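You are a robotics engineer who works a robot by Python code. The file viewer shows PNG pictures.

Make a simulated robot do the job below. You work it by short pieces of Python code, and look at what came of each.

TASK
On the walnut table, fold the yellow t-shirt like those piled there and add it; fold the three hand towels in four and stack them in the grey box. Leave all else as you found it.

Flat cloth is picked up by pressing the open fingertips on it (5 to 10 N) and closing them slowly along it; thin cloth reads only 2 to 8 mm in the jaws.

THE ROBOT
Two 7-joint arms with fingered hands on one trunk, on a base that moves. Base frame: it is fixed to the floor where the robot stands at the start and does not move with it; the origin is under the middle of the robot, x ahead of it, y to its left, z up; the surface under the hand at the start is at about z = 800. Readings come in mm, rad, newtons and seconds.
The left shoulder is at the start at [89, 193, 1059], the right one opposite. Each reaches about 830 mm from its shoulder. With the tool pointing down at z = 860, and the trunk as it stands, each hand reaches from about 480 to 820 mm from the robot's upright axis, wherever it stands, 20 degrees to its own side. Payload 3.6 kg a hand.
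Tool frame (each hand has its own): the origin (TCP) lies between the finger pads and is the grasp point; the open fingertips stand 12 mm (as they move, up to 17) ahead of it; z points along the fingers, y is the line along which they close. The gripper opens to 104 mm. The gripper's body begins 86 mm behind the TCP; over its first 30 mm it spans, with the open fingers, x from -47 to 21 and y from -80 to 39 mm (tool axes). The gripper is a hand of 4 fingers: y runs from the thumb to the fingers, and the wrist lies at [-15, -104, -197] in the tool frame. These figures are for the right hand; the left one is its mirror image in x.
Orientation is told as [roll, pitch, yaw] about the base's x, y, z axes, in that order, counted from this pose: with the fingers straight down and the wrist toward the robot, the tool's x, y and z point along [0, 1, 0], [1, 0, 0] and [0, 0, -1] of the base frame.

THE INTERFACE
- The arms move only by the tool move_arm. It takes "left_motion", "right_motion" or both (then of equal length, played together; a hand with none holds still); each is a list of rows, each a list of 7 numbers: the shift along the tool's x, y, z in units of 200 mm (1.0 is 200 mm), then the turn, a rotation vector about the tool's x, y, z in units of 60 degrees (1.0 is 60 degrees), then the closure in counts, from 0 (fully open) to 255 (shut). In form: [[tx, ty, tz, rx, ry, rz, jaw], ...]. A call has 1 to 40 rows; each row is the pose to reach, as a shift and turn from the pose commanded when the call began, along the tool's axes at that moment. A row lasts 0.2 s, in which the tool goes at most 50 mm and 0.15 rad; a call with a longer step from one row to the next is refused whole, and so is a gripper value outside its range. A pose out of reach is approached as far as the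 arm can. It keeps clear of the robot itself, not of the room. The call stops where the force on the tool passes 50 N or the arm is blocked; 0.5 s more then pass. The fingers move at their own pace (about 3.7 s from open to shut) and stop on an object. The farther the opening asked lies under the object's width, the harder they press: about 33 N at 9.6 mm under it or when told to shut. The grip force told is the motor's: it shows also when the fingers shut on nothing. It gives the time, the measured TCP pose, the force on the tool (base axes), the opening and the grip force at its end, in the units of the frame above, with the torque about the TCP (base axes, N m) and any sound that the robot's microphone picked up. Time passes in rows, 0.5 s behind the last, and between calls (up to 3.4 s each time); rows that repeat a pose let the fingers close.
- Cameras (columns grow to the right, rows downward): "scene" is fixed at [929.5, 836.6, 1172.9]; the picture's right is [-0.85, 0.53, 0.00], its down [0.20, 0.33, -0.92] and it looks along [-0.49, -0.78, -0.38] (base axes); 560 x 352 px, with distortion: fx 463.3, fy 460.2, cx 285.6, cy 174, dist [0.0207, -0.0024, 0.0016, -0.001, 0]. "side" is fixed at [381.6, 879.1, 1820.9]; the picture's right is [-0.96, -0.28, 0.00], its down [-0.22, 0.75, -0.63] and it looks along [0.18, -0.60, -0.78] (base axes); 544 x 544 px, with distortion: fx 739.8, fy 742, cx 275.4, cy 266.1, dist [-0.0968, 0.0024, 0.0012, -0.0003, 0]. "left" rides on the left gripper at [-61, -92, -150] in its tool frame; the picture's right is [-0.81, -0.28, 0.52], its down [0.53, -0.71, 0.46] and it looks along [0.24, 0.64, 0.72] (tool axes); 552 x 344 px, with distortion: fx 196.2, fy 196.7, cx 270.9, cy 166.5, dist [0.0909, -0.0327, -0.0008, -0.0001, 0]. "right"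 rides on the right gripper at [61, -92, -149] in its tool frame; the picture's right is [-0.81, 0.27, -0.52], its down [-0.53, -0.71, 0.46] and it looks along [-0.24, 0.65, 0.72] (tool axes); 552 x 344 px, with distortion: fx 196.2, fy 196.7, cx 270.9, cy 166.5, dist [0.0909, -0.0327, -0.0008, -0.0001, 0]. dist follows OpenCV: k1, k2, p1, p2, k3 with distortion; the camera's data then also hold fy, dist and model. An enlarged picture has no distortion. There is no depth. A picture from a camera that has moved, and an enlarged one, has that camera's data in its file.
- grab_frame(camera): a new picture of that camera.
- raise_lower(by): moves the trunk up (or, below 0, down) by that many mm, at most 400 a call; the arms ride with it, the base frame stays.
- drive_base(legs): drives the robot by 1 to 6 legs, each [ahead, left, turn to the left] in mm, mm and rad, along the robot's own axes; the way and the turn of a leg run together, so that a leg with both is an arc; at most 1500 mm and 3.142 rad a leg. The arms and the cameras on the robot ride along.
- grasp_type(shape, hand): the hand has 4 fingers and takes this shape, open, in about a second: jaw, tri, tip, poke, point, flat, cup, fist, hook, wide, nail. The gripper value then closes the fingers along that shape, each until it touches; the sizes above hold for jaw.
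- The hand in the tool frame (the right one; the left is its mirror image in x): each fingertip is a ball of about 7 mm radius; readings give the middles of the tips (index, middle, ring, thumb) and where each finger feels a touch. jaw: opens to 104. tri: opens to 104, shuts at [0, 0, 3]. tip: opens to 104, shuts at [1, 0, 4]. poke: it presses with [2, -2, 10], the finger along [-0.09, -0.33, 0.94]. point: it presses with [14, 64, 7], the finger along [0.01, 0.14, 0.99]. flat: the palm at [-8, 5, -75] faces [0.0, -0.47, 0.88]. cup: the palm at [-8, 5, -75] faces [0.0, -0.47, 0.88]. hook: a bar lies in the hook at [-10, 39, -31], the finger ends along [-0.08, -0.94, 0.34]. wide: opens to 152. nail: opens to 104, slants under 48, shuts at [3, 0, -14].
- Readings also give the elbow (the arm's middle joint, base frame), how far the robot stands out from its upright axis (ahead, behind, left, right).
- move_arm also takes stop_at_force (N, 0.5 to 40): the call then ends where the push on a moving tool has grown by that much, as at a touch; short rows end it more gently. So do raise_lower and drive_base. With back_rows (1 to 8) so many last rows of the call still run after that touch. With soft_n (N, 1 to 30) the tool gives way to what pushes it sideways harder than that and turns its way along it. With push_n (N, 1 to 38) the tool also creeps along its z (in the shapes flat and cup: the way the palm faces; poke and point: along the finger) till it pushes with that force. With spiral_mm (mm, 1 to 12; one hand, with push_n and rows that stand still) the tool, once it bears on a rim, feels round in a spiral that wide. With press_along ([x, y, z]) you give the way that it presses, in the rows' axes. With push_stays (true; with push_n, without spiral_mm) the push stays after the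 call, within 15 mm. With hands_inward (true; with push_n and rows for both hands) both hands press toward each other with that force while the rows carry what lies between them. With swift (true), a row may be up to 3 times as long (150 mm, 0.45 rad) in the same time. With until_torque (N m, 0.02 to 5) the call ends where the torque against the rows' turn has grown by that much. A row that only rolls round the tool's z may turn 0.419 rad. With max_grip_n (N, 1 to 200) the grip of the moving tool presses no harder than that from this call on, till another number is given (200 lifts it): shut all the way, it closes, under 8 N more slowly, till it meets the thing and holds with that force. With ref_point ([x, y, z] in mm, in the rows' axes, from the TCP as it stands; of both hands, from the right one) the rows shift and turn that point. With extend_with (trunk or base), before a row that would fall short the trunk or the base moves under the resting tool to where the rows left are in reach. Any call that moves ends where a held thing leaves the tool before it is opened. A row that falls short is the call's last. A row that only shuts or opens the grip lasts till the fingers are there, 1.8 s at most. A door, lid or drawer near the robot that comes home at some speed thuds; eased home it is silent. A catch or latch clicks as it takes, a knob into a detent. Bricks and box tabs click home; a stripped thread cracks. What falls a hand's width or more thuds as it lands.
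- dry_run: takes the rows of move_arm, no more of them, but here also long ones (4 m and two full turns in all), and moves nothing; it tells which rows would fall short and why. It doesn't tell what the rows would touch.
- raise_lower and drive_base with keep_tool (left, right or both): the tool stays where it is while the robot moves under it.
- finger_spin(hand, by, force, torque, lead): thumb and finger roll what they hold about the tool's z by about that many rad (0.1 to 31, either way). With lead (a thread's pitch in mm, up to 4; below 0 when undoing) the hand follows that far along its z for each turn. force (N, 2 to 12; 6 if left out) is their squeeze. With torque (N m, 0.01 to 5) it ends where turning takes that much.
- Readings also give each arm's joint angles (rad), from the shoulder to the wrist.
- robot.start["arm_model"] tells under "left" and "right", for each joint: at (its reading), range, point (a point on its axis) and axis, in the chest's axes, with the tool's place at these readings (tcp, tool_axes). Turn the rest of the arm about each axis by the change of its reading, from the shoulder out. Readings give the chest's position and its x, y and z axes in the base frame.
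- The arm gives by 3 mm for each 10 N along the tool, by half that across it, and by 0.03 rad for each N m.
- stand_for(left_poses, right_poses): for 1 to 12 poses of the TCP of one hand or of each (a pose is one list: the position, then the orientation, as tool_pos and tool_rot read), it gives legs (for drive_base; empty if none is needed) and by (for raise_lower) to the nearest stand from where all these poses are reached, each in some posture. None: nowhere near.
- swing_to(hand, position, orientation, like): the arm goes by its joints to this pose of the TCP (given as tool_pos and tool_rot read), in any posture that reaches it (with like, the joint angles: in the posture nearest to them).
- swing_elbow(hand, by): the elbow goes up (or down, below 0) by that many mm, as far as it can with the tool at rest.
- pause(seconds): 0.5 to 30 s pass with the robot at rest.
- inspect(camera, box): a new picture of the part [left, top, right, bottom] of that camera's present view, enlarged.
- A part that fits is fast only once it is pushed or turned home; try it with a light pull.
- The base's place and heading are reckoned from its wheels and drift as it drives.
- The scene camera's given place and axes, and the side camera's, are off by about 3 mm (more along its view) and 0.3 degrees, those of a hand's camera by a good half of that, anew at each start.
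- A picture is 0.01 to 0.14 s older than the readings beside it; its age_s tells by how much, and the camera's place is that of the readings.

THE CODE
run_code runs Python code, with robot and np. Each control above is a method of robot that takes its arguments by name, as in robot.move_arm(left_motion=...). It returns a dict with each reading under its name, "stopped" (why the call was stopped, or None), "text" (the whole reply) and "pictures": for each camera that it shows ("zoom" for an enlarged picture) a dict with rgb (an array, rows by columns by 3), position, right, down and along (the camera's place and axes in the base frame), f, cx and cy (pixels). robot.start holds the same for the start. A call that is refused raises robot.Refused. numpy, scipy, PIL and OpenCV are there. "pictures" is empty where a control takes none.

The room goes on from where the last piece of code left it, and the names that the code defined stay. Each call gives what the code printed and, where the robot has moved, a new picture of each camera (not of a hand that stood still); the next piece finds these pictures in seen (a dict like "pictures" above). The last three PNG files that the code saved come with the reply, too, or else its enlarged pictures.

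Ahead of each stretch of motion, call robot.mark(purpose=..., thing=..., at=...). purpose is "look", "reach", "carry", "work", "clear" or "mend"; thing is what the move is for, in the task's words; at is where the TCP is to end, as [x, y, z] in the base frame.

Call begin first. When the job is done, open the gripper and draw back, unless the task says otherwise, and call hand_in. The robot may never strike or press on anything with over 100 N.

Request:
begin()

```text
The code runs in /workdir/runs/start0.
time: 0.0
left_tool_pos: [472.1, 340.1, 947.1]
left_tool_rot: [0.005, 0.0, 0.0]
left_wrist_force: [0.0, 0.0, 0.0]
left_wrist_torque: [0.0, 0.0, 0.0]
left_gripper_width: 103.7
left_gripper_force: 0.1
left_shape: jaw
left_fingertips: [[-5.3, 58.5, 2.8], [11.3, 58.7, 4.7], [27.1, 59.6, -0.2], [0.1, -58.4, 0.9]]
left_joint angles: [1.138, 1.152, 0.016, 2.166, 1.161, -1.716, 0.534]
left_elbow: [178.0, 478.0, 964.0]
right_tool_pos: [560.2, -98.6, 986.7]
right_tool_rot: [0.0, 0.0, 0.0]
right_wrist_force: [0.0, 0.0, 0.0]
right_wrist_torque: [0.0, 0.0, 0.0]
right_gripper_width: 103.7
right_gripper_force: 0.0
right_shape: jaw
right_fingertips: [[6.0, 58.3, 3.4], [-10.8, 59.4, 4.1], [-27.3, 58.9, -0.5], [-0.1, -59.1, 2.4]]
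right_joint angles: [2.194, 0.653, -1.175, 1.906, -2.042, 1.707, -2.021]
right_elbow: [353.0, -361.0, 1074.0]
trunk travel left (down, up): [-287.0, 249.0]
robot x, y, heading: [-2.0, -1.4, -0.003]
stands out: [640.0, 290.0, 560.0, 430.0]
chest position: [72.4, 0.0, 1070.2]
chest axes: [[0.8204, 0.0, -0.5717], [0.0, 1.0, 0.0], [0.5717, 0.0, 0.8204]]
at 0 s; pictures: scene, right, left, side
```

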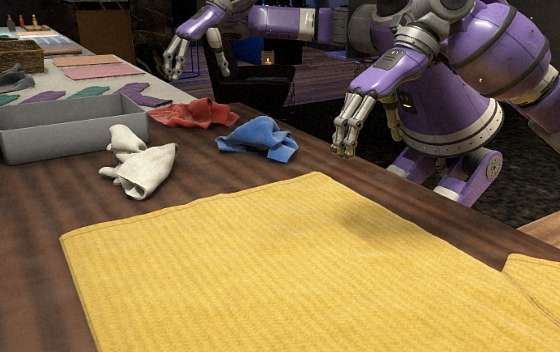

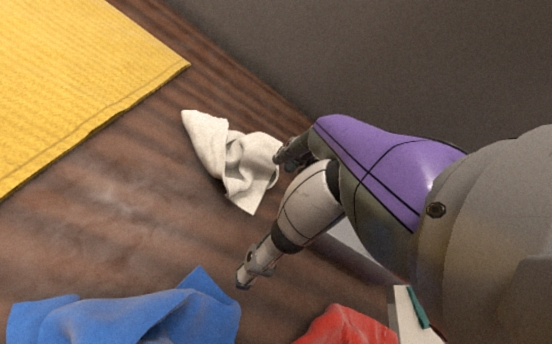

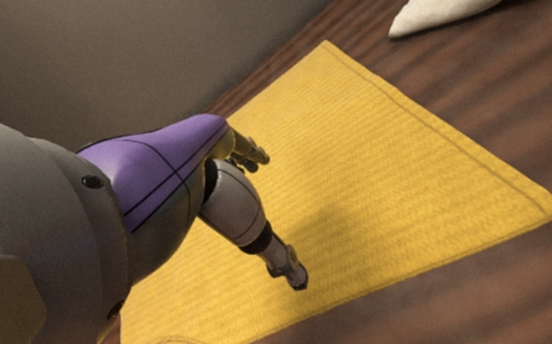

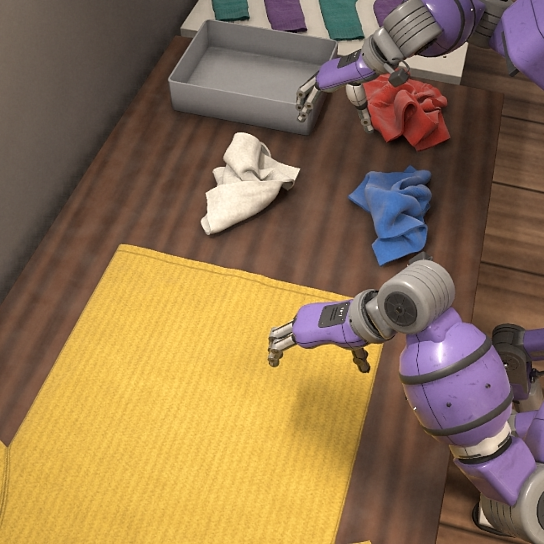

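```python
import numpy as np, cv2, json, time
from PIL import Image
s=robot.start
print(s.keys())
for k,v in s.items():
    if k not in('pictures','text'): print(k, v)
for k,p in s['pictures'].items():
    print(k,{a:(b if a!='rgb' else b.shape) for a,b in p.items()})
def save(p,name,sc=2):
    im=Image.fromarray(p['rgb'] if isinstance(p,dict) else p)
    im=im.resize((int(im.width*sc),int(im.height*sc)),Image.LANCZOS); im.save(name)
save(s['pictures']['side'],'side0.png')
save(s['pictures']['scene'],'scene0.png')
print([m for m in dir(robot) if not m.startswith('_')])
```

```text
dict_keys(['stopped', 'text', 'time', 'left_tool_pos', 'left_tool_rot', 'left_wrist_force', 'left_wrist_torque', 'left_gripper_width', 'left_gripper_force', 'left_shape', 'left_fingertips', 'left_joint angles', 'left_elbow', 'right_tool_pos', 'right_tool_rot', 'right_wrist_force', 'right_wrist_torque', 'right_gripper_width', 'right_gripper_force', 'right_shape', 'right_fingertips', 'right_joint angles', 'right_elbow', 'trunk travel left (down, up)', 'robot x, y, heading', 'stands out', 'chest position', 'chest axes', 'pictures', 'arm_model'])
stopped None
time 0.0
left_tool_pos [472.1, 340.1, 947.1]
left_tool_rot [0.005, 0.0, 0.0]
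left_wrist_force [0.0, 0.0, 0.0]
left_wrist_torque [0.0, 0.0, 0.0]
left_gripper_width 103.7
left_gripper_force 0.1
left_shape jaw
left_fingertips [[-5.3, 58.5, 2.8], [11.3, 58.7, 4.7], [27.1, 59.6, -0.2], [0.1, -58.4, 0.9]]
left_joint angles [1.138, 1.152, 0.016, 2.166, 1.161, -1.716, 0.534]
left_elbow [178.0, 478.0, 964.0]
right_tool_pos [560.2, -98.6, 986.7]
right_tool_rot [0.0, 0.0, 0.0]
right_wrist_force [0.0, 0.0, 0.0]
right_wrist_torque [0.0, 0.0, 0.0]
right_gripper_width 103.7
right_gripper_force 0.0
right_shape jaw
right_fingertips [[6.0, 58.3, 3.4], [-10.8, 59.4, 4.1], [-27.3, 58.9, -0.5], [-0.1, -59.1, 2.4]]
right_joint angles [2.194, 0.653, -1.175, 1.906, -2.042, 1.707, -2.021]
right_elbow [353.0, -361.0, 1074.0]
trunk travel left (down, up) [-287.0, 249.0]
robot x, y, heading [-2.0, -1.4, -0.003]
stands out [640.0, 290.0, 560.0, 430.0]
chest position [72.4, 0.0, 1070.2]
chest axes [[0.8204, 0.0, -0.5717], [0.0, 1.0, 0.0], [0.5717, 0.0, 0.8204]]
arm_model {'left': {'at': [1.13813, 1.15192, 0.01623, 2.16508, 1.16117, -1.71566, 0.53337], 'range': [[-1.15192, 2.96706], [-0.40143, 2.56563], [-2.56563, 2.56563], [0.03491, 2.51327], [-2.86234, 2.86234], [-2.00713, 2.00713], [-3.00197, 3.00197]], 'point': [[20.0, 124.6, 0.0], [20.0, 192.6, 0.0], [54.6, 278.1, -16.0], [147.1, 477.8, -26.6], [174.5, 453.4, 62.8], [199.9, 354.2, 229.8], [252.1, 354.4, 212.7]], 'axis': [[0.0, -1.0, 0.0], [0.4193, 0.0, 0.9078], [-0.3693, -0.9135, 0.1706], [0.836, -0.4067, -0.3683], [-0.1294, 0.5061, -0.8527], [-0.1562, -0.8596, -0.4865], [-0.9502, -0.0036, 0.3115]], 'slides': [False, False, False, False, False, False, False], 'tcp': [398.3, 340.1, 127.6], 'tool_axes': [[-0.0025, 1.0, 0.0038], [0.8206, -0.0001, 0.5714], [0.5714, 0.0046, -0.8206]]}, 'right': {'at': [2.19336, 0.65258, -1.17426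, 1.90555, -2.04204, 1.70728, -2.02179], 'range': [[-1.15192, 2.96706], [-0.40143, 2.56563], [-2.56563, 2.56563], [0.03491, 2.51327], [-2.86234, 2.86234], [-2.00713, 2.00713], [-3.00197, 3.00197]], 'point': [[20.0, -124.6, 0.0], [20.0, -192.6, 0.0], [80.4, -249.4, 43.4], [228.1, -360.7, 163.2], [248.5, -288.2, 223.8], [249.5, -113.6, 312.5], [301.7, -113.6, 295.4]], 'axis': [[0.0, -1.0, 0.0], [0.5832, 0.0, -0.8123], [0.6454, -0.6072, 0.4633], [-0.7285, -0.3069, 0.6125], [0.0049, 0.8917, 0.4526], [-0.2796, 0.4358, -0.8555], [0.9505, -0.0001, -0.3107]], 'slides': [False, False, False, False, False, False, False], 'tcp': [448.0, -98.6, 210.5], 'tool_axes': [[0.0001, 1.0, -0.0001], [0.8202, 0.0, 0.5721], [0.5721, -0.0001, -0.8202]]}}
scene {'position': array([ 929.5,  836.6, 1172.9]), 'right': array([-0.8489,  0.5286,  0.    ]), 'down': array([ 0.2033,  0.3264, -0.9231]), 'along': array([-0.4879, -0.7836, -0.3846]), 'f': 463.3, 'cx': 285.6, 'cy': 174.0, 'fy': 460.2, 'dist': array([ 0.0207, -0.0024,  0.0016, -0.001 ,  0.    ]), 'model': 'radial', 'age_s': 0.116, 'rgb': (352, 560, 3)}
right {'position': array([ 468.4,  -36.9, 1136. ]), 'right': array([ 0.275 , -0.8103,  0.5174]), 'down': array([-0.7132, -0.5329, -0.4555]), 'along': array([ 0.6448, -0.2437, -0.7245]), 'f': 196.2, 'cx': 270.9, 'cy': 166.5, 'fy': 196.7, 'dist': array([ 0.0909, -0.0327, -0.0008, -0.0001,  0.    ]), 'model': 'radial', 'age_s': 0.137, 'rgb': (344, 552, 3)}
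left {'position': array([ 379.7,  277.9, 1096.8]), 'right': array([-0.2755, -0.8079, -0.5209]), 'down': array([-0.7136,  0.5351, -0.4524]), 'along': array([ 0.6441,  0.2471, -0.7239]), 'f': 196.2, 'cx': 270.9, 'cy': 166.5, 'fy': 196.7, 'dist': array([ 0.0909, -0.0327, -0.0008, -0.0001,  0.    ]), 'model': 'radial', 'age_s': 0.129, 'rgb': (344, 552, 3)}
side {'position': array([ 381.6,  879.1, 1820.9]), 'right': array([-0.9587, -0.2846,  0.    ]), 'down': array([-0.2212,  0.7454, -0.6289]), 'along': array([ 0.1789, -0.6029, -0.7775]), 'f': 739.8, 'cx': 275.4, 'cy': 266.1, 'fy': 742.0, 'dist': array([-0.0968,  0.0024,  0.0012, -0.0003,  0.    ]), 'model': 'radial', 'age_s': 0.122, 'rgb': (544, 544, 3)}
['Refused', 'start']
at 0 s; pictures: side0.png, scene0.png
```

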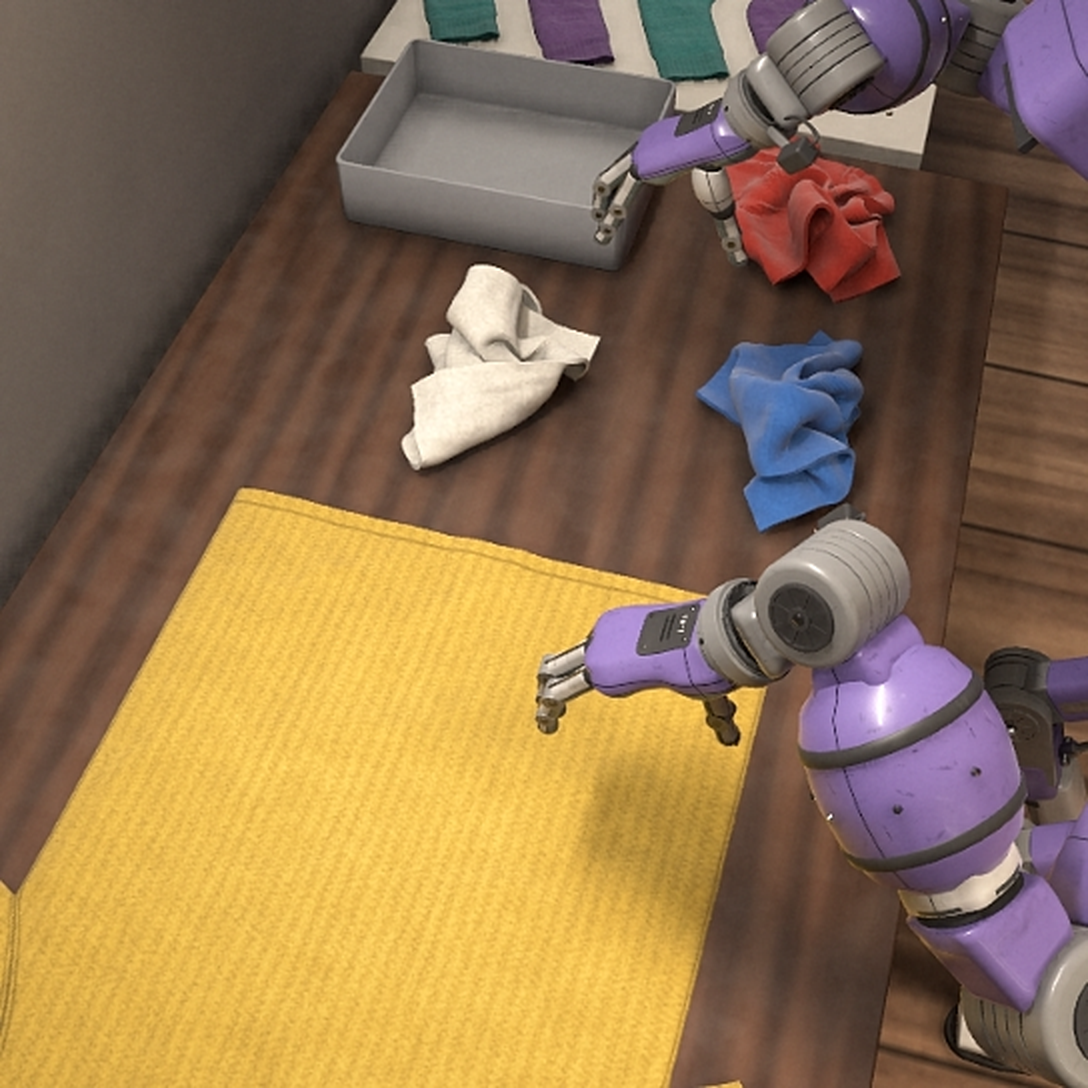

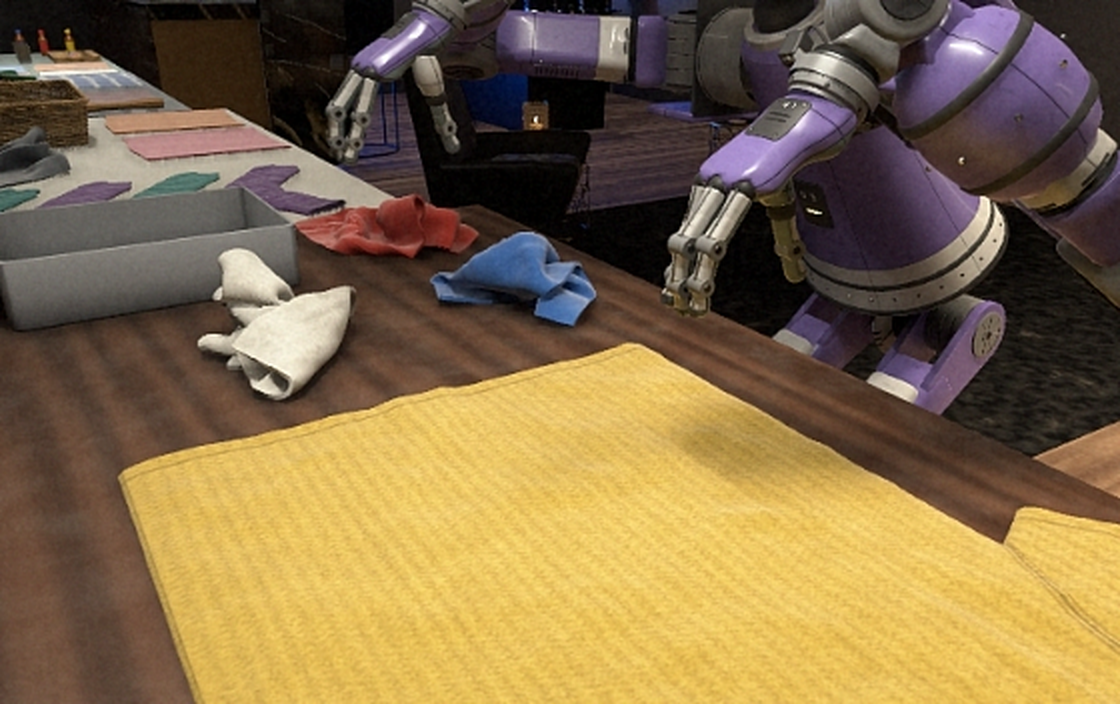

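```python
from scipy.spatial.transform import Rotation as Rot
def camK(p):
    K=np.array([[p['f'],0,p['cx']],[0,p.get('fy',p['f']),p['cy']],[0,0,1.]])
    d=np.array(p.get('dist',[0,0,0,0,0]),float) if p.get('dist') is not None else np.zeros(5)
    R=np.array([p['right'],p['down'],p['along']],float)
    return K,d,R,np.array(p['position'],float)
def proj(p,P):
    K,d,R,C=camK(p)
    P=np.asarray(P,float); Q=(P-C)@R.T
    x=Q[...,0]/Q[...,2]; y=Q[...,1]/Q[...,2]
    r2=x*x+y*y
    f=1+d[0]*r2+d[1]*r2*r2+d[4]*r2**3
    xd=x*f+2*d[2]*x*y+d[3]*(r2+2*x*x); yd=y*f+d[2]*(r2+2*y*y)+2*d[3]*x*y
    u=K[0,0]*xd+K[0,2]; v=K[1,1]*yd+K[1,2]
    bad=(Q[...,2]<=1)|(r2>3.2)
    u=np.where(bad,-1e4,u); v=np.where(bad,-1e4,v)
    return np.stack([u,v],-1)
def ray(p,uv):
    K,d,R,C=camK(p)
    n=cv2.undistortPointsIter(np.array([[uv]],float),K,d,None,None,(cv2.TERM_CRITERIA_COUNT|cv2.TERM_CRITERIA_EPS,100,1e-9))[0,0]
    v=R.T@np.array([n[0],n[1],1.]); return C,v/np.linalg.norm(v)
def onz(p,uv,z=800):
    C,v=ray(p,uv); return C+v*(z-C[2])/v[2]
def tri(*obs):
    A=np.zeros((3,3));b=np.zeros(3);rs=[]
    for p,uv in obs:
        C,v=ray(p,uv);M=np.eye(3)-np.outer(v,v);A+=M;b+=M@C;rs.append((C,M))
    X=np.linalg.solve(A,b)
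    return X,[float(np.linalg.norm(M@(X-C))) for C,M in rs]
def ortho(p,xr=(250,1100),yr=(-450,900),z=800,sc=1.0,grid=100,name=None):
    # up = +x, left = +y
    H=int((xr[1]-xr[0])*sc);W=int((yr[1]-yr[0])*sc)
    X=xr[1]-(np.arange(H)+.5)/sc;Y=yr[1]-(np.arange(W)+.5)/sc
    P=np.stack(np.broadcast_arrays(X[:,None],Y[None,:],z),-1)
    uv=proj(p,P).astype(np.float32)
    im=cv2.remap(np.ascontiguousarray(p['rgb']),uv[...,0],uv[...,1],cv2.INTER_CUBIC)
    if grid:
        ov=im.copy()
        for x in range(int(np.ceil(xr[0]/grid)*grid),int(xr[1])+1,grid):
            r=int((xr[1]-x)*sc);cv2.line(ov,(0,r),(W,r),(0,255,255),1)
        for y in range(int(np.ceil(yr[0]/grid)*grid),int(yr[1])+1,grid):
            c=int((yr[1]-y)*sc);cv2.line(ov,(c,0),(c,H),(0,255,255),1)
        im=cv2.addWeighted(im,.7,ov,.3,0)
        for x in range(int(np.ceil(xr[0]/grid)*grid),int(xr[1])+1,grid):
            r=int((xr[1]-x)*sc);cv2.putText(im,str(x),(2,r-2),0,.4,(0,255,255),1,cv2.LINE_AA)
        for y in range(int(np.ceil(yr[0]/grid)*grid),int(yr[1])+1,grid):
            c=int((yr[1]-y)*sc);cv2.putText(im,str(y),(c+2,12),0,.4,(0,255,255),1,cv2.LINE_AA)
    if name: Image.fromarray(im).save(name)
    return im
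P0=s['pictures']
print(tri((P0['side'],(119.5,244)),(P0['scene'],(59.5,236)),(P0['left'],(326,40)),(P0['right'],(191,65))))
print(tri((P0['side'],(370,540.5)),(P0['scene'],(510,253.5))))
ortho(P0['side'],name='o1.png',xr=(200,1100),yr=(-600,900),sc=.8);ortho(P0['scene'],name='o2.png',xr=(200,1100),yr=(-600,900),sc=.8);ortho(P0['left'],name='o3.png',xr=(200,1100),yr=(-100,1400),sc=.8)
```

```text
(array([894.883274  , 124.0327887 , 804.97542614]), [6.132516797902946, 4.272435632237583, 4.873064088689365, 3.5417010121884713])
(array([353.06096632, 520.16580763, 810.0850829 ]), [0.46622098832752584, 0.4662209883273299])
at 0 s; pictures: o1.png, o2.png, o3.png
```

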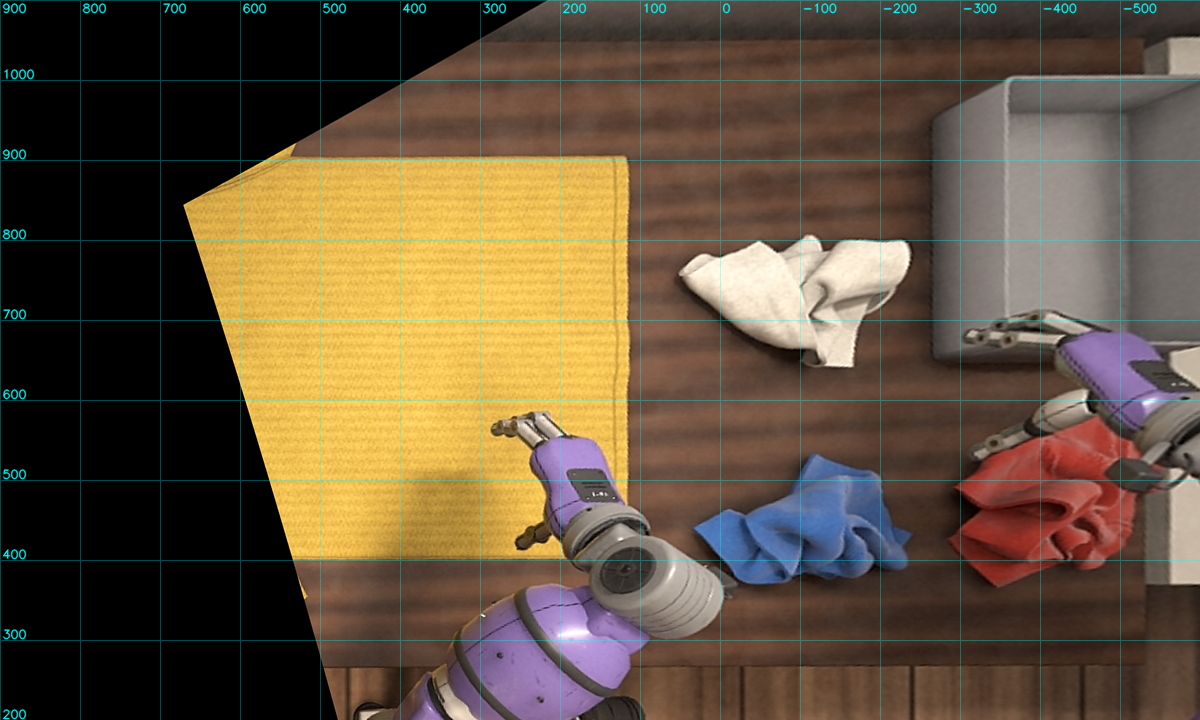

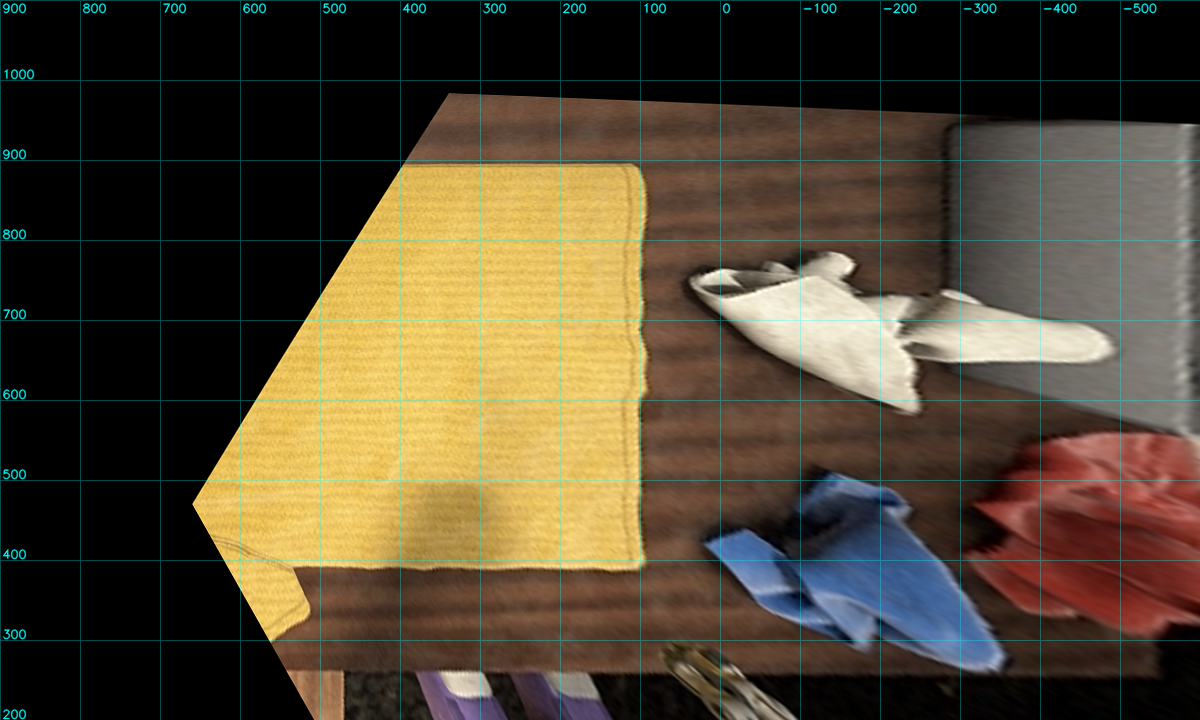

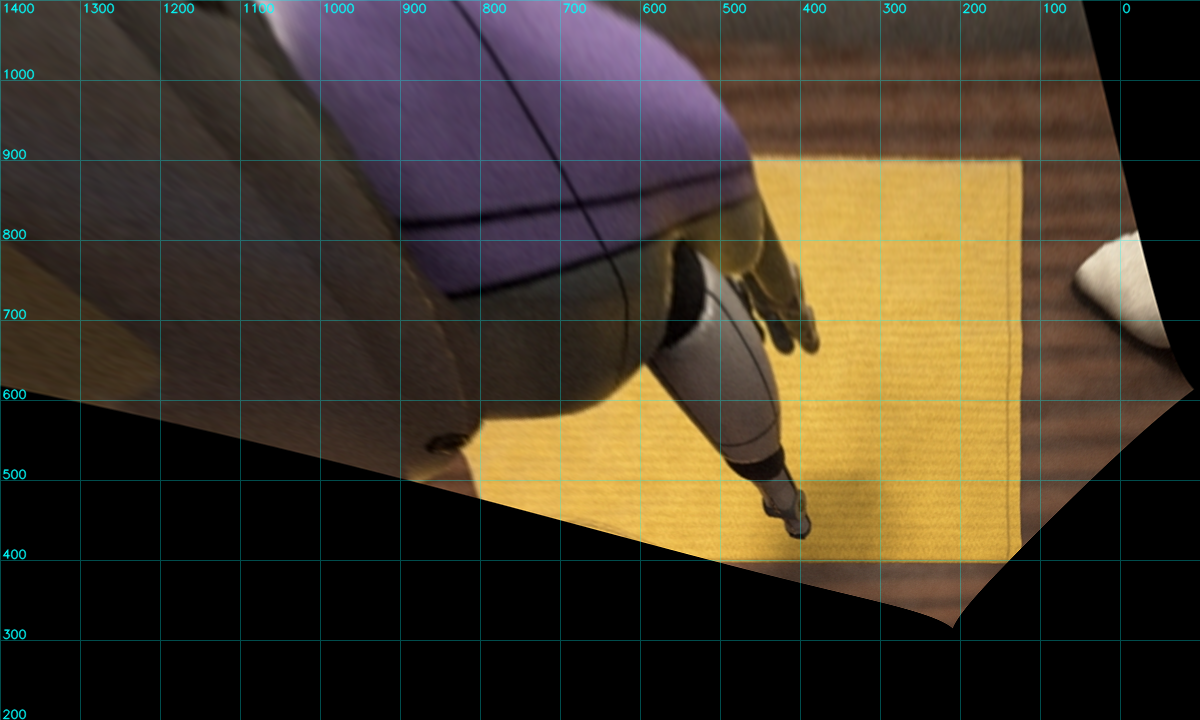

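```python
z1=robot.inspect(camera='side',box=[180,110,320,250])['pictures']['zoom']
z2=robot.inspect(camera='side',box=[330,60,470,280])['pictures']['zoom']
z3=robot.inspect(camera='scene',box=[430,210,560,352])['pictures']['zoom']
print({a:(b if a!='rgb' else b.shape) for a,b in z1.items()})
print(z2['rgb'].shape,z3['rgb'].shape)
```

```text
{'position': array([ 381.6,  879.1, 1820.9]), 'right': array([-0.9587, -0.2846,  0.    ]), 'down': array([-0.2212,  0.7454, -0.6289]), 'along': array([ 0.1789, -0.6029, -0.7775]), 'f': 2856.6, 'cx': 370.6, 'cy': 605.5, 'age_s': 0.122, 'rgb': (544, 544, 3)}
(544, 544, 3) (350, 560, 3)
at 0 s; pictures: 002_zoom.png, 003_zoom.png, 004_zoom.png
```

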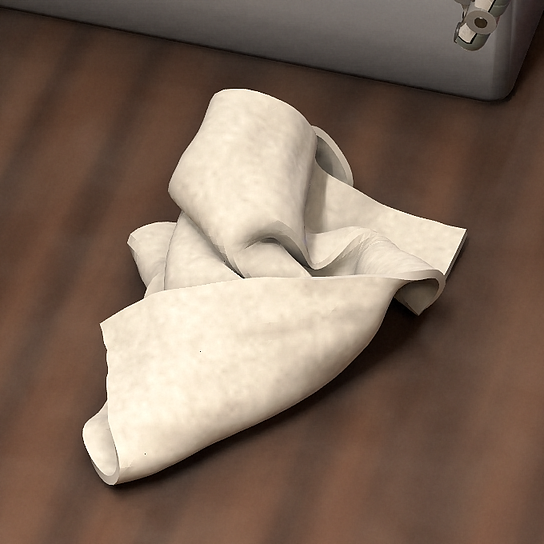

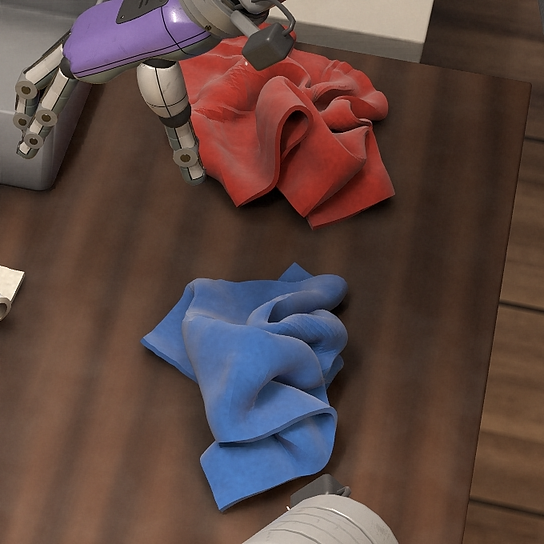

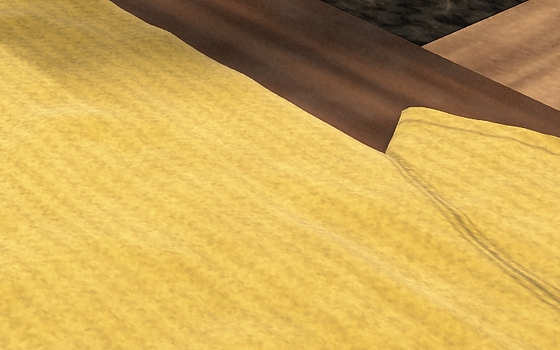

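```python
R0=np.array([[0,1,0],[1,0,0],[0,0,-1.]]).T
def RM(rpy): return Rot.from_euler('xyz',rpy).as_matrix()@R0
def RPY(R): return Rot.from_matrix(R@R0.T).as_euler('xyz')
def ori(yaw=0,pitch=0,roll=0):  # degrees; pitch<0 leans the fingers ahead
    return RM(np.radians([roll,pitch,yaw]))
S=dict(s); JAW={'left':0,'right':0}
def upd(r):
    for k,v in r.items():
        if k!='pictures': S[k]=v
    return r
def cur(h): return np.array(S[h+'_tool_pos'],float),RM(S[h+'_tool_rot'])
def brief(r=None):
    print('t',S['time'],'stopped',S.get('stopped'),'base',S['robot x, y, heading'],'trunk',S['trunk travel left (down, up)'])
    for h in('left','right'):
        print(' ',h,S[h+'_tool_pos'],np.round(np.degrees(S[h+'_tool_rot']),1).tolist(),'F',S[h+'_wrist_force'],'w',S[h+'_gripper_width'],'g',S[h+'_gripper_force'],'elb',S[h+'_elbow'])
def torows(h,poses,base=None):
    p0,Rr=base if base is not None else cur(h)
    rows=[]
    for p,R,j in poses:
        rows.append([*(Rr.T@(np.array(p,float)-p0)/200).tolist(),*(Rot.from_matrix(Rr.T@R).as_rotvec()/np.radians(60)).tolist(),float(np.clip(j,0,255))])
    return rows
from scipy.interpolate import PchipInterpolator
def path(ways,step=40,rstep=0.12,n=None):
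    # ways: dict hand -> list of (pos,R,jaw), the start is added; equal lengths for both hands
    W={h:[(cur(h)[0],cur(h)[1],JAW[h])]+[(np.array(p,float),R,j) for p,R,j in w] for h,w in ways.items()}
    m=len(next(iter(W.values())))
    d=[]
    for i in range(m-1):
        d.append(max(1e-3,max(max(np.linalg.norm(w[i+1][0]-w[i][0])/step,np.linalg.norm(Rot.from_matrix(w[i][1].T@w[i+1][1]).as_rotvec())/rstep) for w in W.values())))
    t=np.r_[0,np.cumsum(d)]
    N=n or max(1,int(np.ceil(t[-1]*1.1)))
    while True:
        u=np.arange(1,N+1)/N
        ue=u-0.25*np.sin(2*np.pi*u)/(2*np.pi) if N>3 else u
        tt=np.clip(ue*t[-1],0,t[-1])
        out={};ok=True
        for h,w in W.items():
            Pp=PchipInterpolator(t,np.array([a[0] for a in w]))(tt)
            from scipy.spatial.transform import Slerp
            Rs=Slerp(t,Rot.from_matrix(np.array([a[1] for a in w])))(tt).as_matrix()
            J=np.interp(tt,t,[a[2] for a in w])
            out[h]=list(zip(Pp,Rs,J))
            pp=np.vstack([w[0][0],Pp]);rr=np.concatenate([[w[0][1]],Rs])
            if np.linalg.norm(np.diff(pp,axis=0),axis=1).max()>49: ok=False
            if max(np.linalg.norm(Rot.from_matrix(rr[i].T@rr[i+1]).as_rotvec()) for i in range(N))>0.147: ok=False
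        if ok: return out
        N+=1
def play(out,quiet=False,**kw):
    N=len(next(iter(out.values())));i=0
    nch=int(np.ceil(N/40));sz=int(np.ceil(N/nch))
    base={h:cur(h) for h in out}
    while i<N:
        ch={h:o[i:i+sz] for h,o in out.items()}
        r=upd(robot.move_arm(**{h+'_motion':torows(h,c,base[h]) for h,c in ch.items()},**kw))
        for h,c in ch.items(): JAW[h]=c[-1][2]; base[h]=(c[-1][0],c[-1][1])
        i+=sz
        ex=[l for l in r['text'].split('\n') if not any(l.startswith(k) for k in('time','left_','right_','trunk travel','robot x','stands out','chest'))]
        if ex and not quiet: print('>>',ex)
        if r['stopped']: break
    return r
def go(step=40,rstep=.12,n=None,kw={},**ways):
    return play(path(ways,step,rstep,n),**kw)
def dry(**ways):
    r=robot.dry_run(**{h+'_motion':torows(h,w) for h,w in ways.items()})
    print(r['text']); return r
r=dry(left=[([480,430,1100],ori(65),0)])
print(r.keys())
```

```text
left hand would fall short: row 1 (row 1: joint 1, 6 at its end (1 is at the shoulder); short by 6.0 mm and 0.035 rad; another posture of the arm reaches the last pose; with extend_with the robot looks for a place from which the rows are in reach)
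left fingertips at the last pose, as now bent (base frame): [[510.0, 480.0, 1097.0], [495.0, 488.0, 1096.0], [481.0, 496.0, 1100.0], [455.0, 377.0, 1098.0]]
dict_keys(['stopped', 'text', 'left hand would fall short', 'left fingertips at the last pose, as now bent (base frame)', 'pictures'])
at 0 s; pictures: scene, side
```

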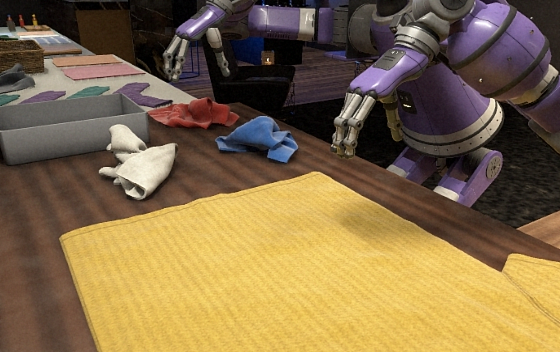

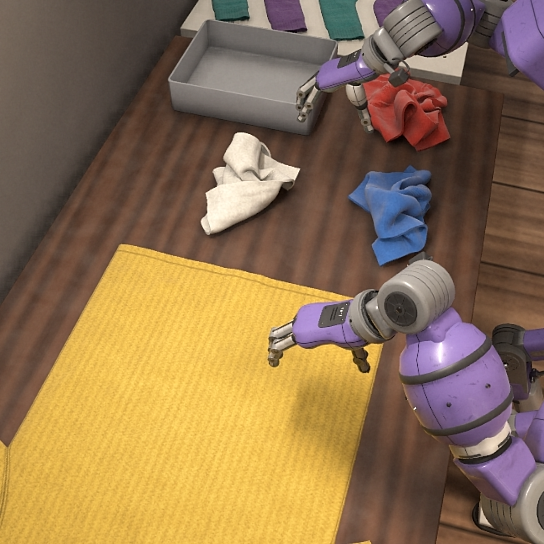

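```python
AM=s['arm_model']
def fk_chest(h,q,full=False):
    m=AM[h];R=np.eye(3);t=np.zeros(3);pts=[];axs=[]
    for i in range(7):
        a=np.array(m['axis'][i]);a=a/np.linalg.norm(a);p=np.array(m['point'][i])
        pts.append(R@p+t);axs.append(R@a)
        Ri=Rot.from_rotvec(a*(q[i]-m['at'][i])).as_matrix()
        t=R@(p-Ri@p)+t;R=R@Ri
    P=R@np.array(m['tcp'])+t;Rt=R@np.array(m['tool_axes']).T
    return (P,Rt,np.array(pts),np.array(axs)) if full else (P,Rt)
def chest(): return np.array(S['chest position'],float),np.array(S['chest axes'],float).T
def ik(h,p,R,q0=None,ch=None,it=80,margin=.05):
    c,Rc=ch or chest()
    pc=Rc.T@(np.array(p,float)-c);Rt=Rc.T@R
    q=np.array(S[h+'_joint angles'] if q0 is None else q0,float)
    rg=np.array(AM[h]['range']);lo=rg[:,0]+margin;hi=rg[:,1]-margin
    for k in range(it):
        P,Rr,pts,axs=fk_chest(h,q,True)
        e=np.r_[(pc-P)/300,Rot.from_matrix(Rt@Rr.T).as_rotvec()]
        if np.linalg.norm(e)<2e-3: break
        J=np.vstack([np.cross(axs,P-pts).T/300,axs.T])
        act=np.ones(7)
        for _ in range(3):
            Ja=J*act
            dq=Ja.T@np.linalg.solve(Ja@Ja.T+.003*np.eye(6),e)
            bad=((q<=lo+1e-6)&(dq<0))|((q>=hi-1e-6)&(dq>0))
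            if not bad.any(): break
            act[bad]=0
        m=np.abs(dq).max()
        if m>.3:dq*=.3/m
        q=np.clip(q+dq,lo,hi)
    P,Rr,pts,axs=fk_chest(h,q,True)
    return q,np.linalg.norm(pc-P),np.linalg.norm(Rot.from_matrix(Rt@Rr.T).as_rotvec()),pts@Rc.T+c
CAMT={}
for h in('left','right'):
    p,R=cur(h);c=P0[h]
    CAMT[h]=(R.T@(c['position']-p),R.T@c['right'],R.T@c['down'],R.T@c['along'])
def camat(h,p,R):
    c=dict(P0[h]);t=CAMT[h]
    c.update(position=np.array(p)+R@t[0],right=R@t[1],down=R@t[2],along=R@t[3]);return c
for p,yaw,pit in[([520,430,1020],55,0),([540,400,1020],60,0),([560,380,1000],50,0),([520,430,1000],70,0)]:
    R=ori(yaw,pit);c=camat('left',p,R)
    print(p,yaw,np.round(proj(c,[[650,650,800],[650,400,800],[300,650,800],[650,900,800],[450,700,800]])).tolist())
    dry(left=[(p,R,0)])
```

```text
[520, 430, 1020] 55 [[282.0, 153.0], [389.0, 186.0], [205.0, 283.0], [229.0, 136.0], [230.0, 213.0]]
every row is in reach
left fingertips at the last pose, as now bent (base frame): [[558.0, 474.0, 1017.0], [545.0, 485.0, 1016.0], [532.0, 495.0, 1020.0], [486.0, 382.0, 1018.0]]
[540, 400, 1020] 60 [[277.0, 150.0], [371.0, 192.0], [196.0, 268.0], [230.0, 129.0], [224.0, 205.0]]
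every row is in reach
left fingertips at the last pose, as now bent (base frame): [[574.0, 447.0, 1017.0], [560.0, 457.0, 1016.0], [547.0, 466.0, 1020.0], [511.0, 349.0, 1018.0]]
[560, 380, 1000] 50 [[251.0, 164.0], [343.0, 191.0], [175.0, 303.0], [203.0, 150.0], [202.0, 228.0]]
every row is in reach
left fingertips at the last pose, as now bent (base frame): [[602.0, 421.0, 997.0], [590.0, 432.0, 996.0], [578.0, 443.0, 1000.0], [522.0, 335.0, 998.0]]
[520, 430, 1000] 70 [[302.0, 134.0], [409.0, 196.0], [205.0, 243.0], [253.0, 105.0], [238.0, 184.0]]
every row is in reach
left fingertips at the last pose, as now bent (base frame): [[546.0, 483.0, 997.0], [530.0, 489.0, 996.0], [515.0, 496.0, 1000.0], [500.0, 375.0, 998.0]]
at 0 s; pictures: scene, side
```

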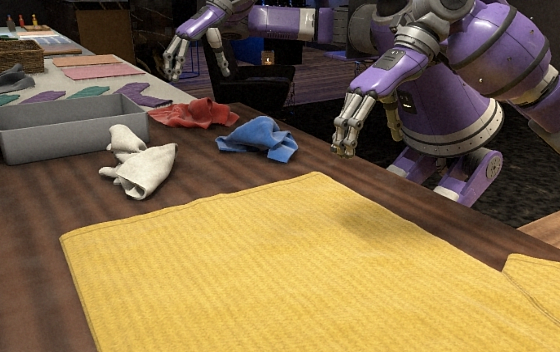

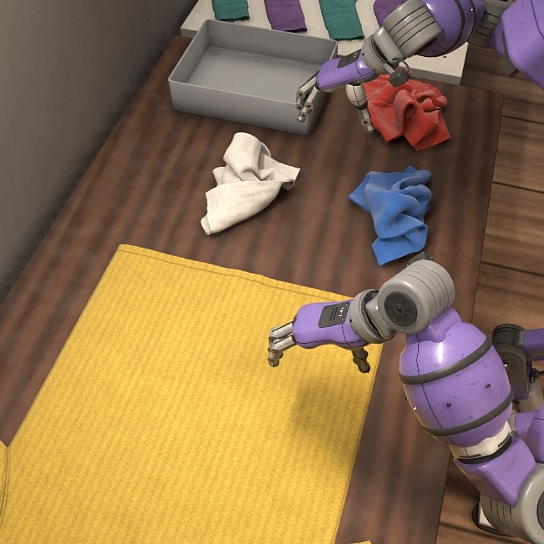

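```python
maskL=np.ones((344,552),np.uint8)
cv2.fillPoly(maskL,[np.array([(0,118),(80,145),(215,108),(274,152),(272,172),(260,190),(313,275),(302,295),(195,228),(105,344),(0,344)])],0)
maskR=np.ones((344,552),np.uint8)
cv2.fillPoly(maskR,[np.array([(552,118),(465,148),(322,110),(270,150),(270,175),(272,195),(230,275),(242,295),(345,222),(418,285),(440,344),(552,344)])],0)
MASK={'left':maskL,'right':maskR}
def visfrac(h,p,R,pts):
    uv=proj(camat(h,p,R),pts);u=np.round(uv[:,0]).astype(int);v=np.round(uv[:,1]).astype(int)
    ok=(u>=0)&(u<552)&(v>=0)&(v<344)
    o=np.zeros(len(pts));o[ok]=MASK[h][v[ok],u[ok]];return o.mean()
pts=np.array([[x,y,820] for x in range(400,951,50) for y in range(400,851,50)],float)
res=[]
for x in(450,520,600):
  for y in(250,340,430):
    for z in(960,1020,1080):
      for yaw in(60,75,90):
        for pit,rol in((0,0),(0,-20),(20,0)):
          R=Rot.from_euler('z',yaw,degrees=True).as_matrix()@ori(0,pit,rol)
          f=visfrac('left',[x,y,z],R,pts)
          if f>.6:
            q,e,er,_=ik('left',[x,y,z],R,it=40)
            if e<2: res.append((round(f,2),x,y,z,yaw,pit,rol))
res.sort(reverse=True);print(res[:25])
pts2=pts
res=[]
for x in(520,600,680):
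  for y in(-100,0,100):
    for z in(1000,1060,1120):
      for yaw in(0,15,30,45):
          R=ori(yaw)
          f=visfrac('right',[x,y,z],R,pts)
          if f>.5:
            q,e,er,_=ik('right',[x,y,z],R,it=40)
            if e<2: res.append((round(f,2),x,y,z,yaw))
res.sort(reverse=True);print(res[:25])
```

```text
[(np.float64(0.93), 450, 250, 960, 90, 0, -20), (np.float64(0.91), 450, 340, 960, 90, 0, -20), (np.float64(0.87), 520, 250, 1020, 90, 0, 0), (np.float64(0.86), 520, 250, 960, 90, 0, -20), (np.float64(0.84), 450, 430, 960, 90, 0, -20), (np.float64(0.84), 450, 250, 960, 75, 0, -20), (np.float64(0.82), 520, 340, 960, 90, 0, -20), (np.float64(0.82), 520, 250, 1020, 90, 0, -20), (np.float64(0.82), 450, 430, 1020, 60, 0, 0), (np.float64(0.81), 600, 250, 1080, 90, 0, 0), (np.float64(0.81), 450, 340, 960, 75, 0, -20), (np.float64(0.8), 450, 430, 1020, 75, 0, -20), (np.float64(0.8), 450, 430, 960, 75, 0, -20), (np.float64(0.79), 600, 340, 1080, 90, 0, 0), (np.float64(0.79), 520, 430, 1020, 90, 0, 0), (np.float64(0.79), 520, 430, 1020, 75, 0, 0), (np.float64(0.79), 520, 340, 1020, 90, 0, -20), (np.float64(0.78), 600, 430, 1080, 90, 0, 0), (np.float64(0.78), 600, 250, 1020, 90, 0, 0), (np.float64(0.78), 520, 430, 1080, 90, 0, -20), (np.float64(0.78), 520, 430, 960, 90, 0, -20), (np.float64(0.78), 520, 430, 960, 75, 0, 0), (np.float64(0.78), 450, 340, 1020, 75, 0, -20), (np.float64(0.78), 450, 250, 1020, 75, 0, -20), (np.float64(0.77), 600, 340, 1020, 90, 0, 0)]
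[(np.float64(0.97), 520, 100, 1120, 45), (np.float64(0.92), 600, 100, 1120, 45), (np.float64(0.88), 520, 100, 1060, 45), (np.float64(0.88), 520, 0, 1120, 45), (np.float64(0.84), 520, 100, 1120, 30), (np.float64(0.82), 600, 100, 1060, 45), (np.float64(0.75), 520, 100, 1000, 45), (np.float64(0.74), 520, 0, 1060, 45), (np.float64(0.73), 520, -100, 1120, 45), (np.float64(0.71), 600, 100, 1120, 30), (np.float64(0.68), 520, 100, 1060, 30), (np.float64(0.66), 600, 0, 1060, 45), (np.float64(0.65), 600, 100, 1000, 45), (np.float64(0.64), 520, 0, 1120, 30), (np.float64(0.57), 600, 100, 1060, 30), (np.float64(0.57), 520, 100, 1120, 15), (np.float64(0.56), 520, 0, 1000, 45), (np.float64(0.55), 520, -100, 1060, 45), (np.float64(0.53), 600, 0, 1120, 30), (np.float64(0.52), 520, 100, 1000, 30)]
at 0 s; pictures: none, as the robot has not moved
```

```python
tgt=[([510,390,1025],ori(75),0)]
r=dry(left=tgt)
if 'every row' in r['text']:
    robot.mark(purpose='look',thing='pile of folded t-shirts',at=[510,390,1025])
    r=go(left=tgt);brief()
    A1=r['pictures'];save(A1['left'],'a.png')
```

```text
every row is in reach
left fingertips at the last pose, as now bent (base frame): [[531.0, 445.0, 1022.0], [515.0, 450.0, 1021.0], [500.0, 455.0, 1025.0], [495.0, 333.0, 1023.0]]
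>> ["left joints allow a turn about the tool's z of: [3.142, -0.349]"]
t 2.9 stopped None base [-2.0, -1.4, -0.003] trunk [-287.0, 249.0]
  left [510.1, 390.8, 1025.1] [-0.2, 0.3, 75.1] F [-0.1, -0.5, 0.0] w 103.7 g 0.1 elb [237.0, 453.0, 1151.0]
  right [560.2, -98.5, 986.6] [0.0, 0.0, 0.0] F [-0.1, 0.2, 0.6] w 103.7 g 0.1 elb [353.0, -361.0, 1074.0]
Traceback (most recent call last):
  File "code7", line 7, in <module>
    A1=r['pictures'];save(A1['left'],'a.png')
                          ~~^^^^^^^^
KeyError: 'left'
at 3 s; pictures: scene, left, side
```

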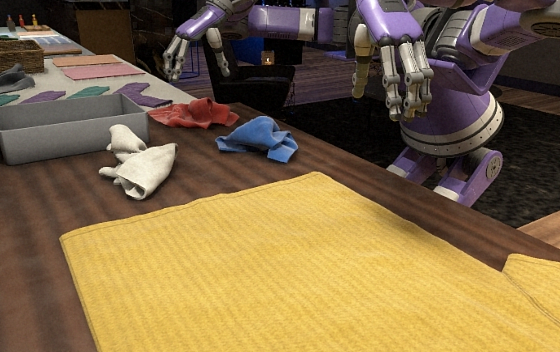

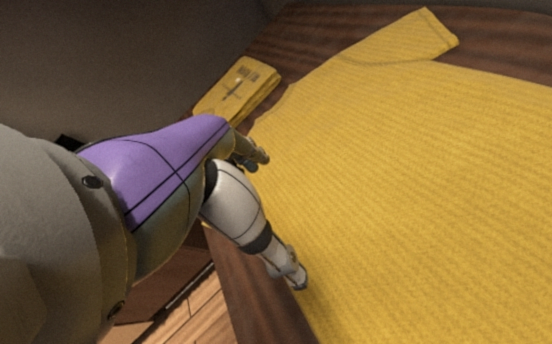

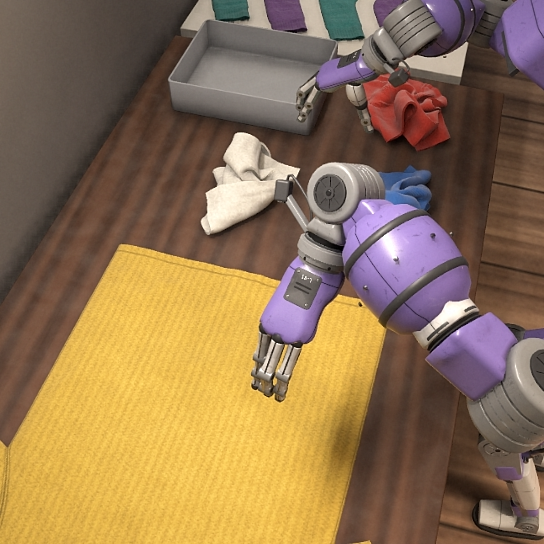

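```python
A1=dict(seen)
Z=lambda cam,box: robot.inspect(camera=cam,box=list(box))['pictures']['zoom']
za=Z('left',[165,40,305,140]);save(za,'a.png',1.6)
zb=Z('left',[0,0,276,344]);save(zb,'b.png',1.6)
ortho(A1['left'],name='o1.png',xr=(200,1100),yr=(300,1500),z=803,sc=.9)
```

```text
at 3 s; pictures: a.png, b.png, o1.png
```

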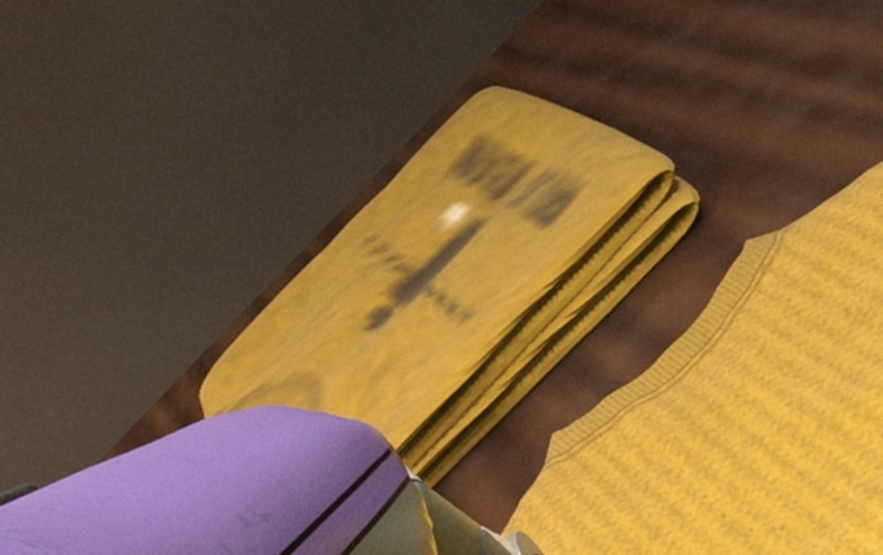

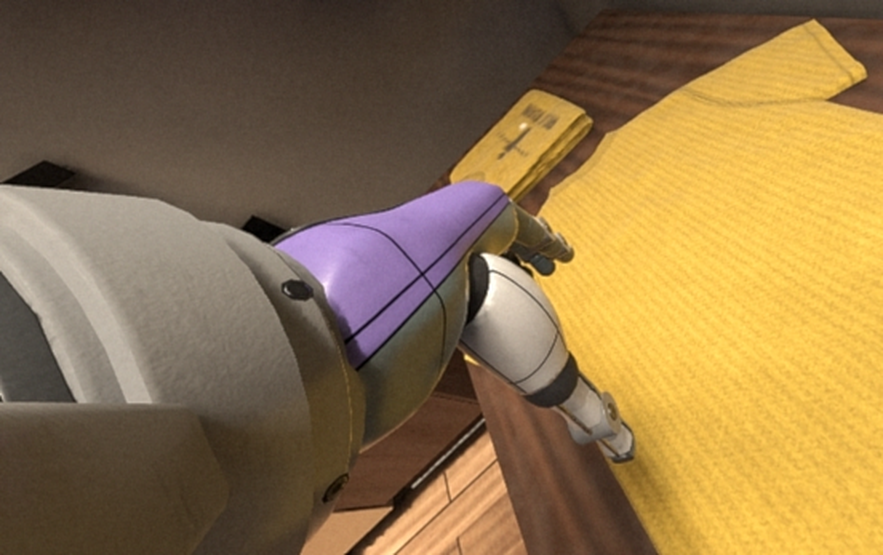

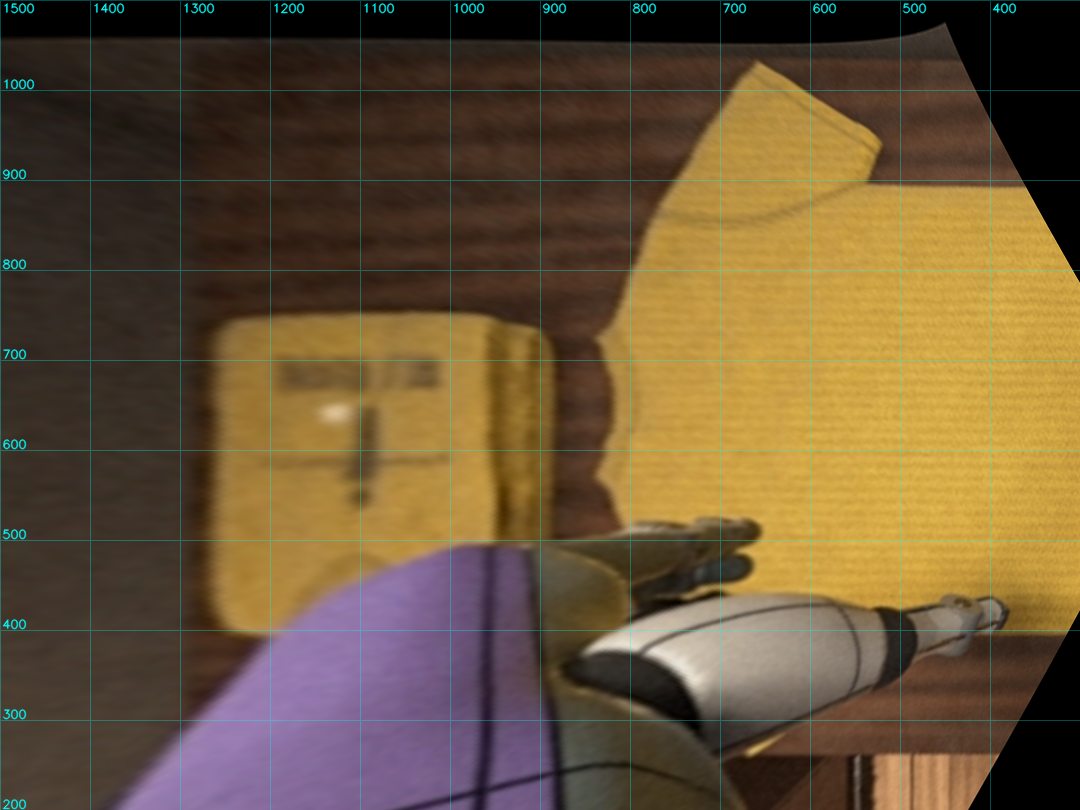

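```python
zc=Z('left',[90,210,260,344]);save(zc,'a.png',1.8)
for uv in [(213,262),(160,318),(150,322),(118,322),(200,228),(105,340),(190,310),(222,280)]:
    print(uv,np.round(onz(A1['left'],uv,0)))
ortho(A1['left'],name='o1.png',xr=(-600,1100),yr=(300,2000),z=0,sc=.5,grid=200)
zd=Z('left',[0,60,130,180]);save(zd,'b.png',1.5)
```

```text
(213, 262) [-351. 1109.    0.]
(160, 318) [-900. 1084.    0.]
(150, 322) [-1001.  1120.     0.]
(118, 322) [-1358.  1342.     0.]
(200, 228) [-376. 1455.    0.]
(105, 340) [-1512.  1301.     0.]
(190, 310) [-626.  960.    0.]
(222, 280) [-323.  953.    0.]
at 3 s; pictures: a.png, o1.png, b.png
```

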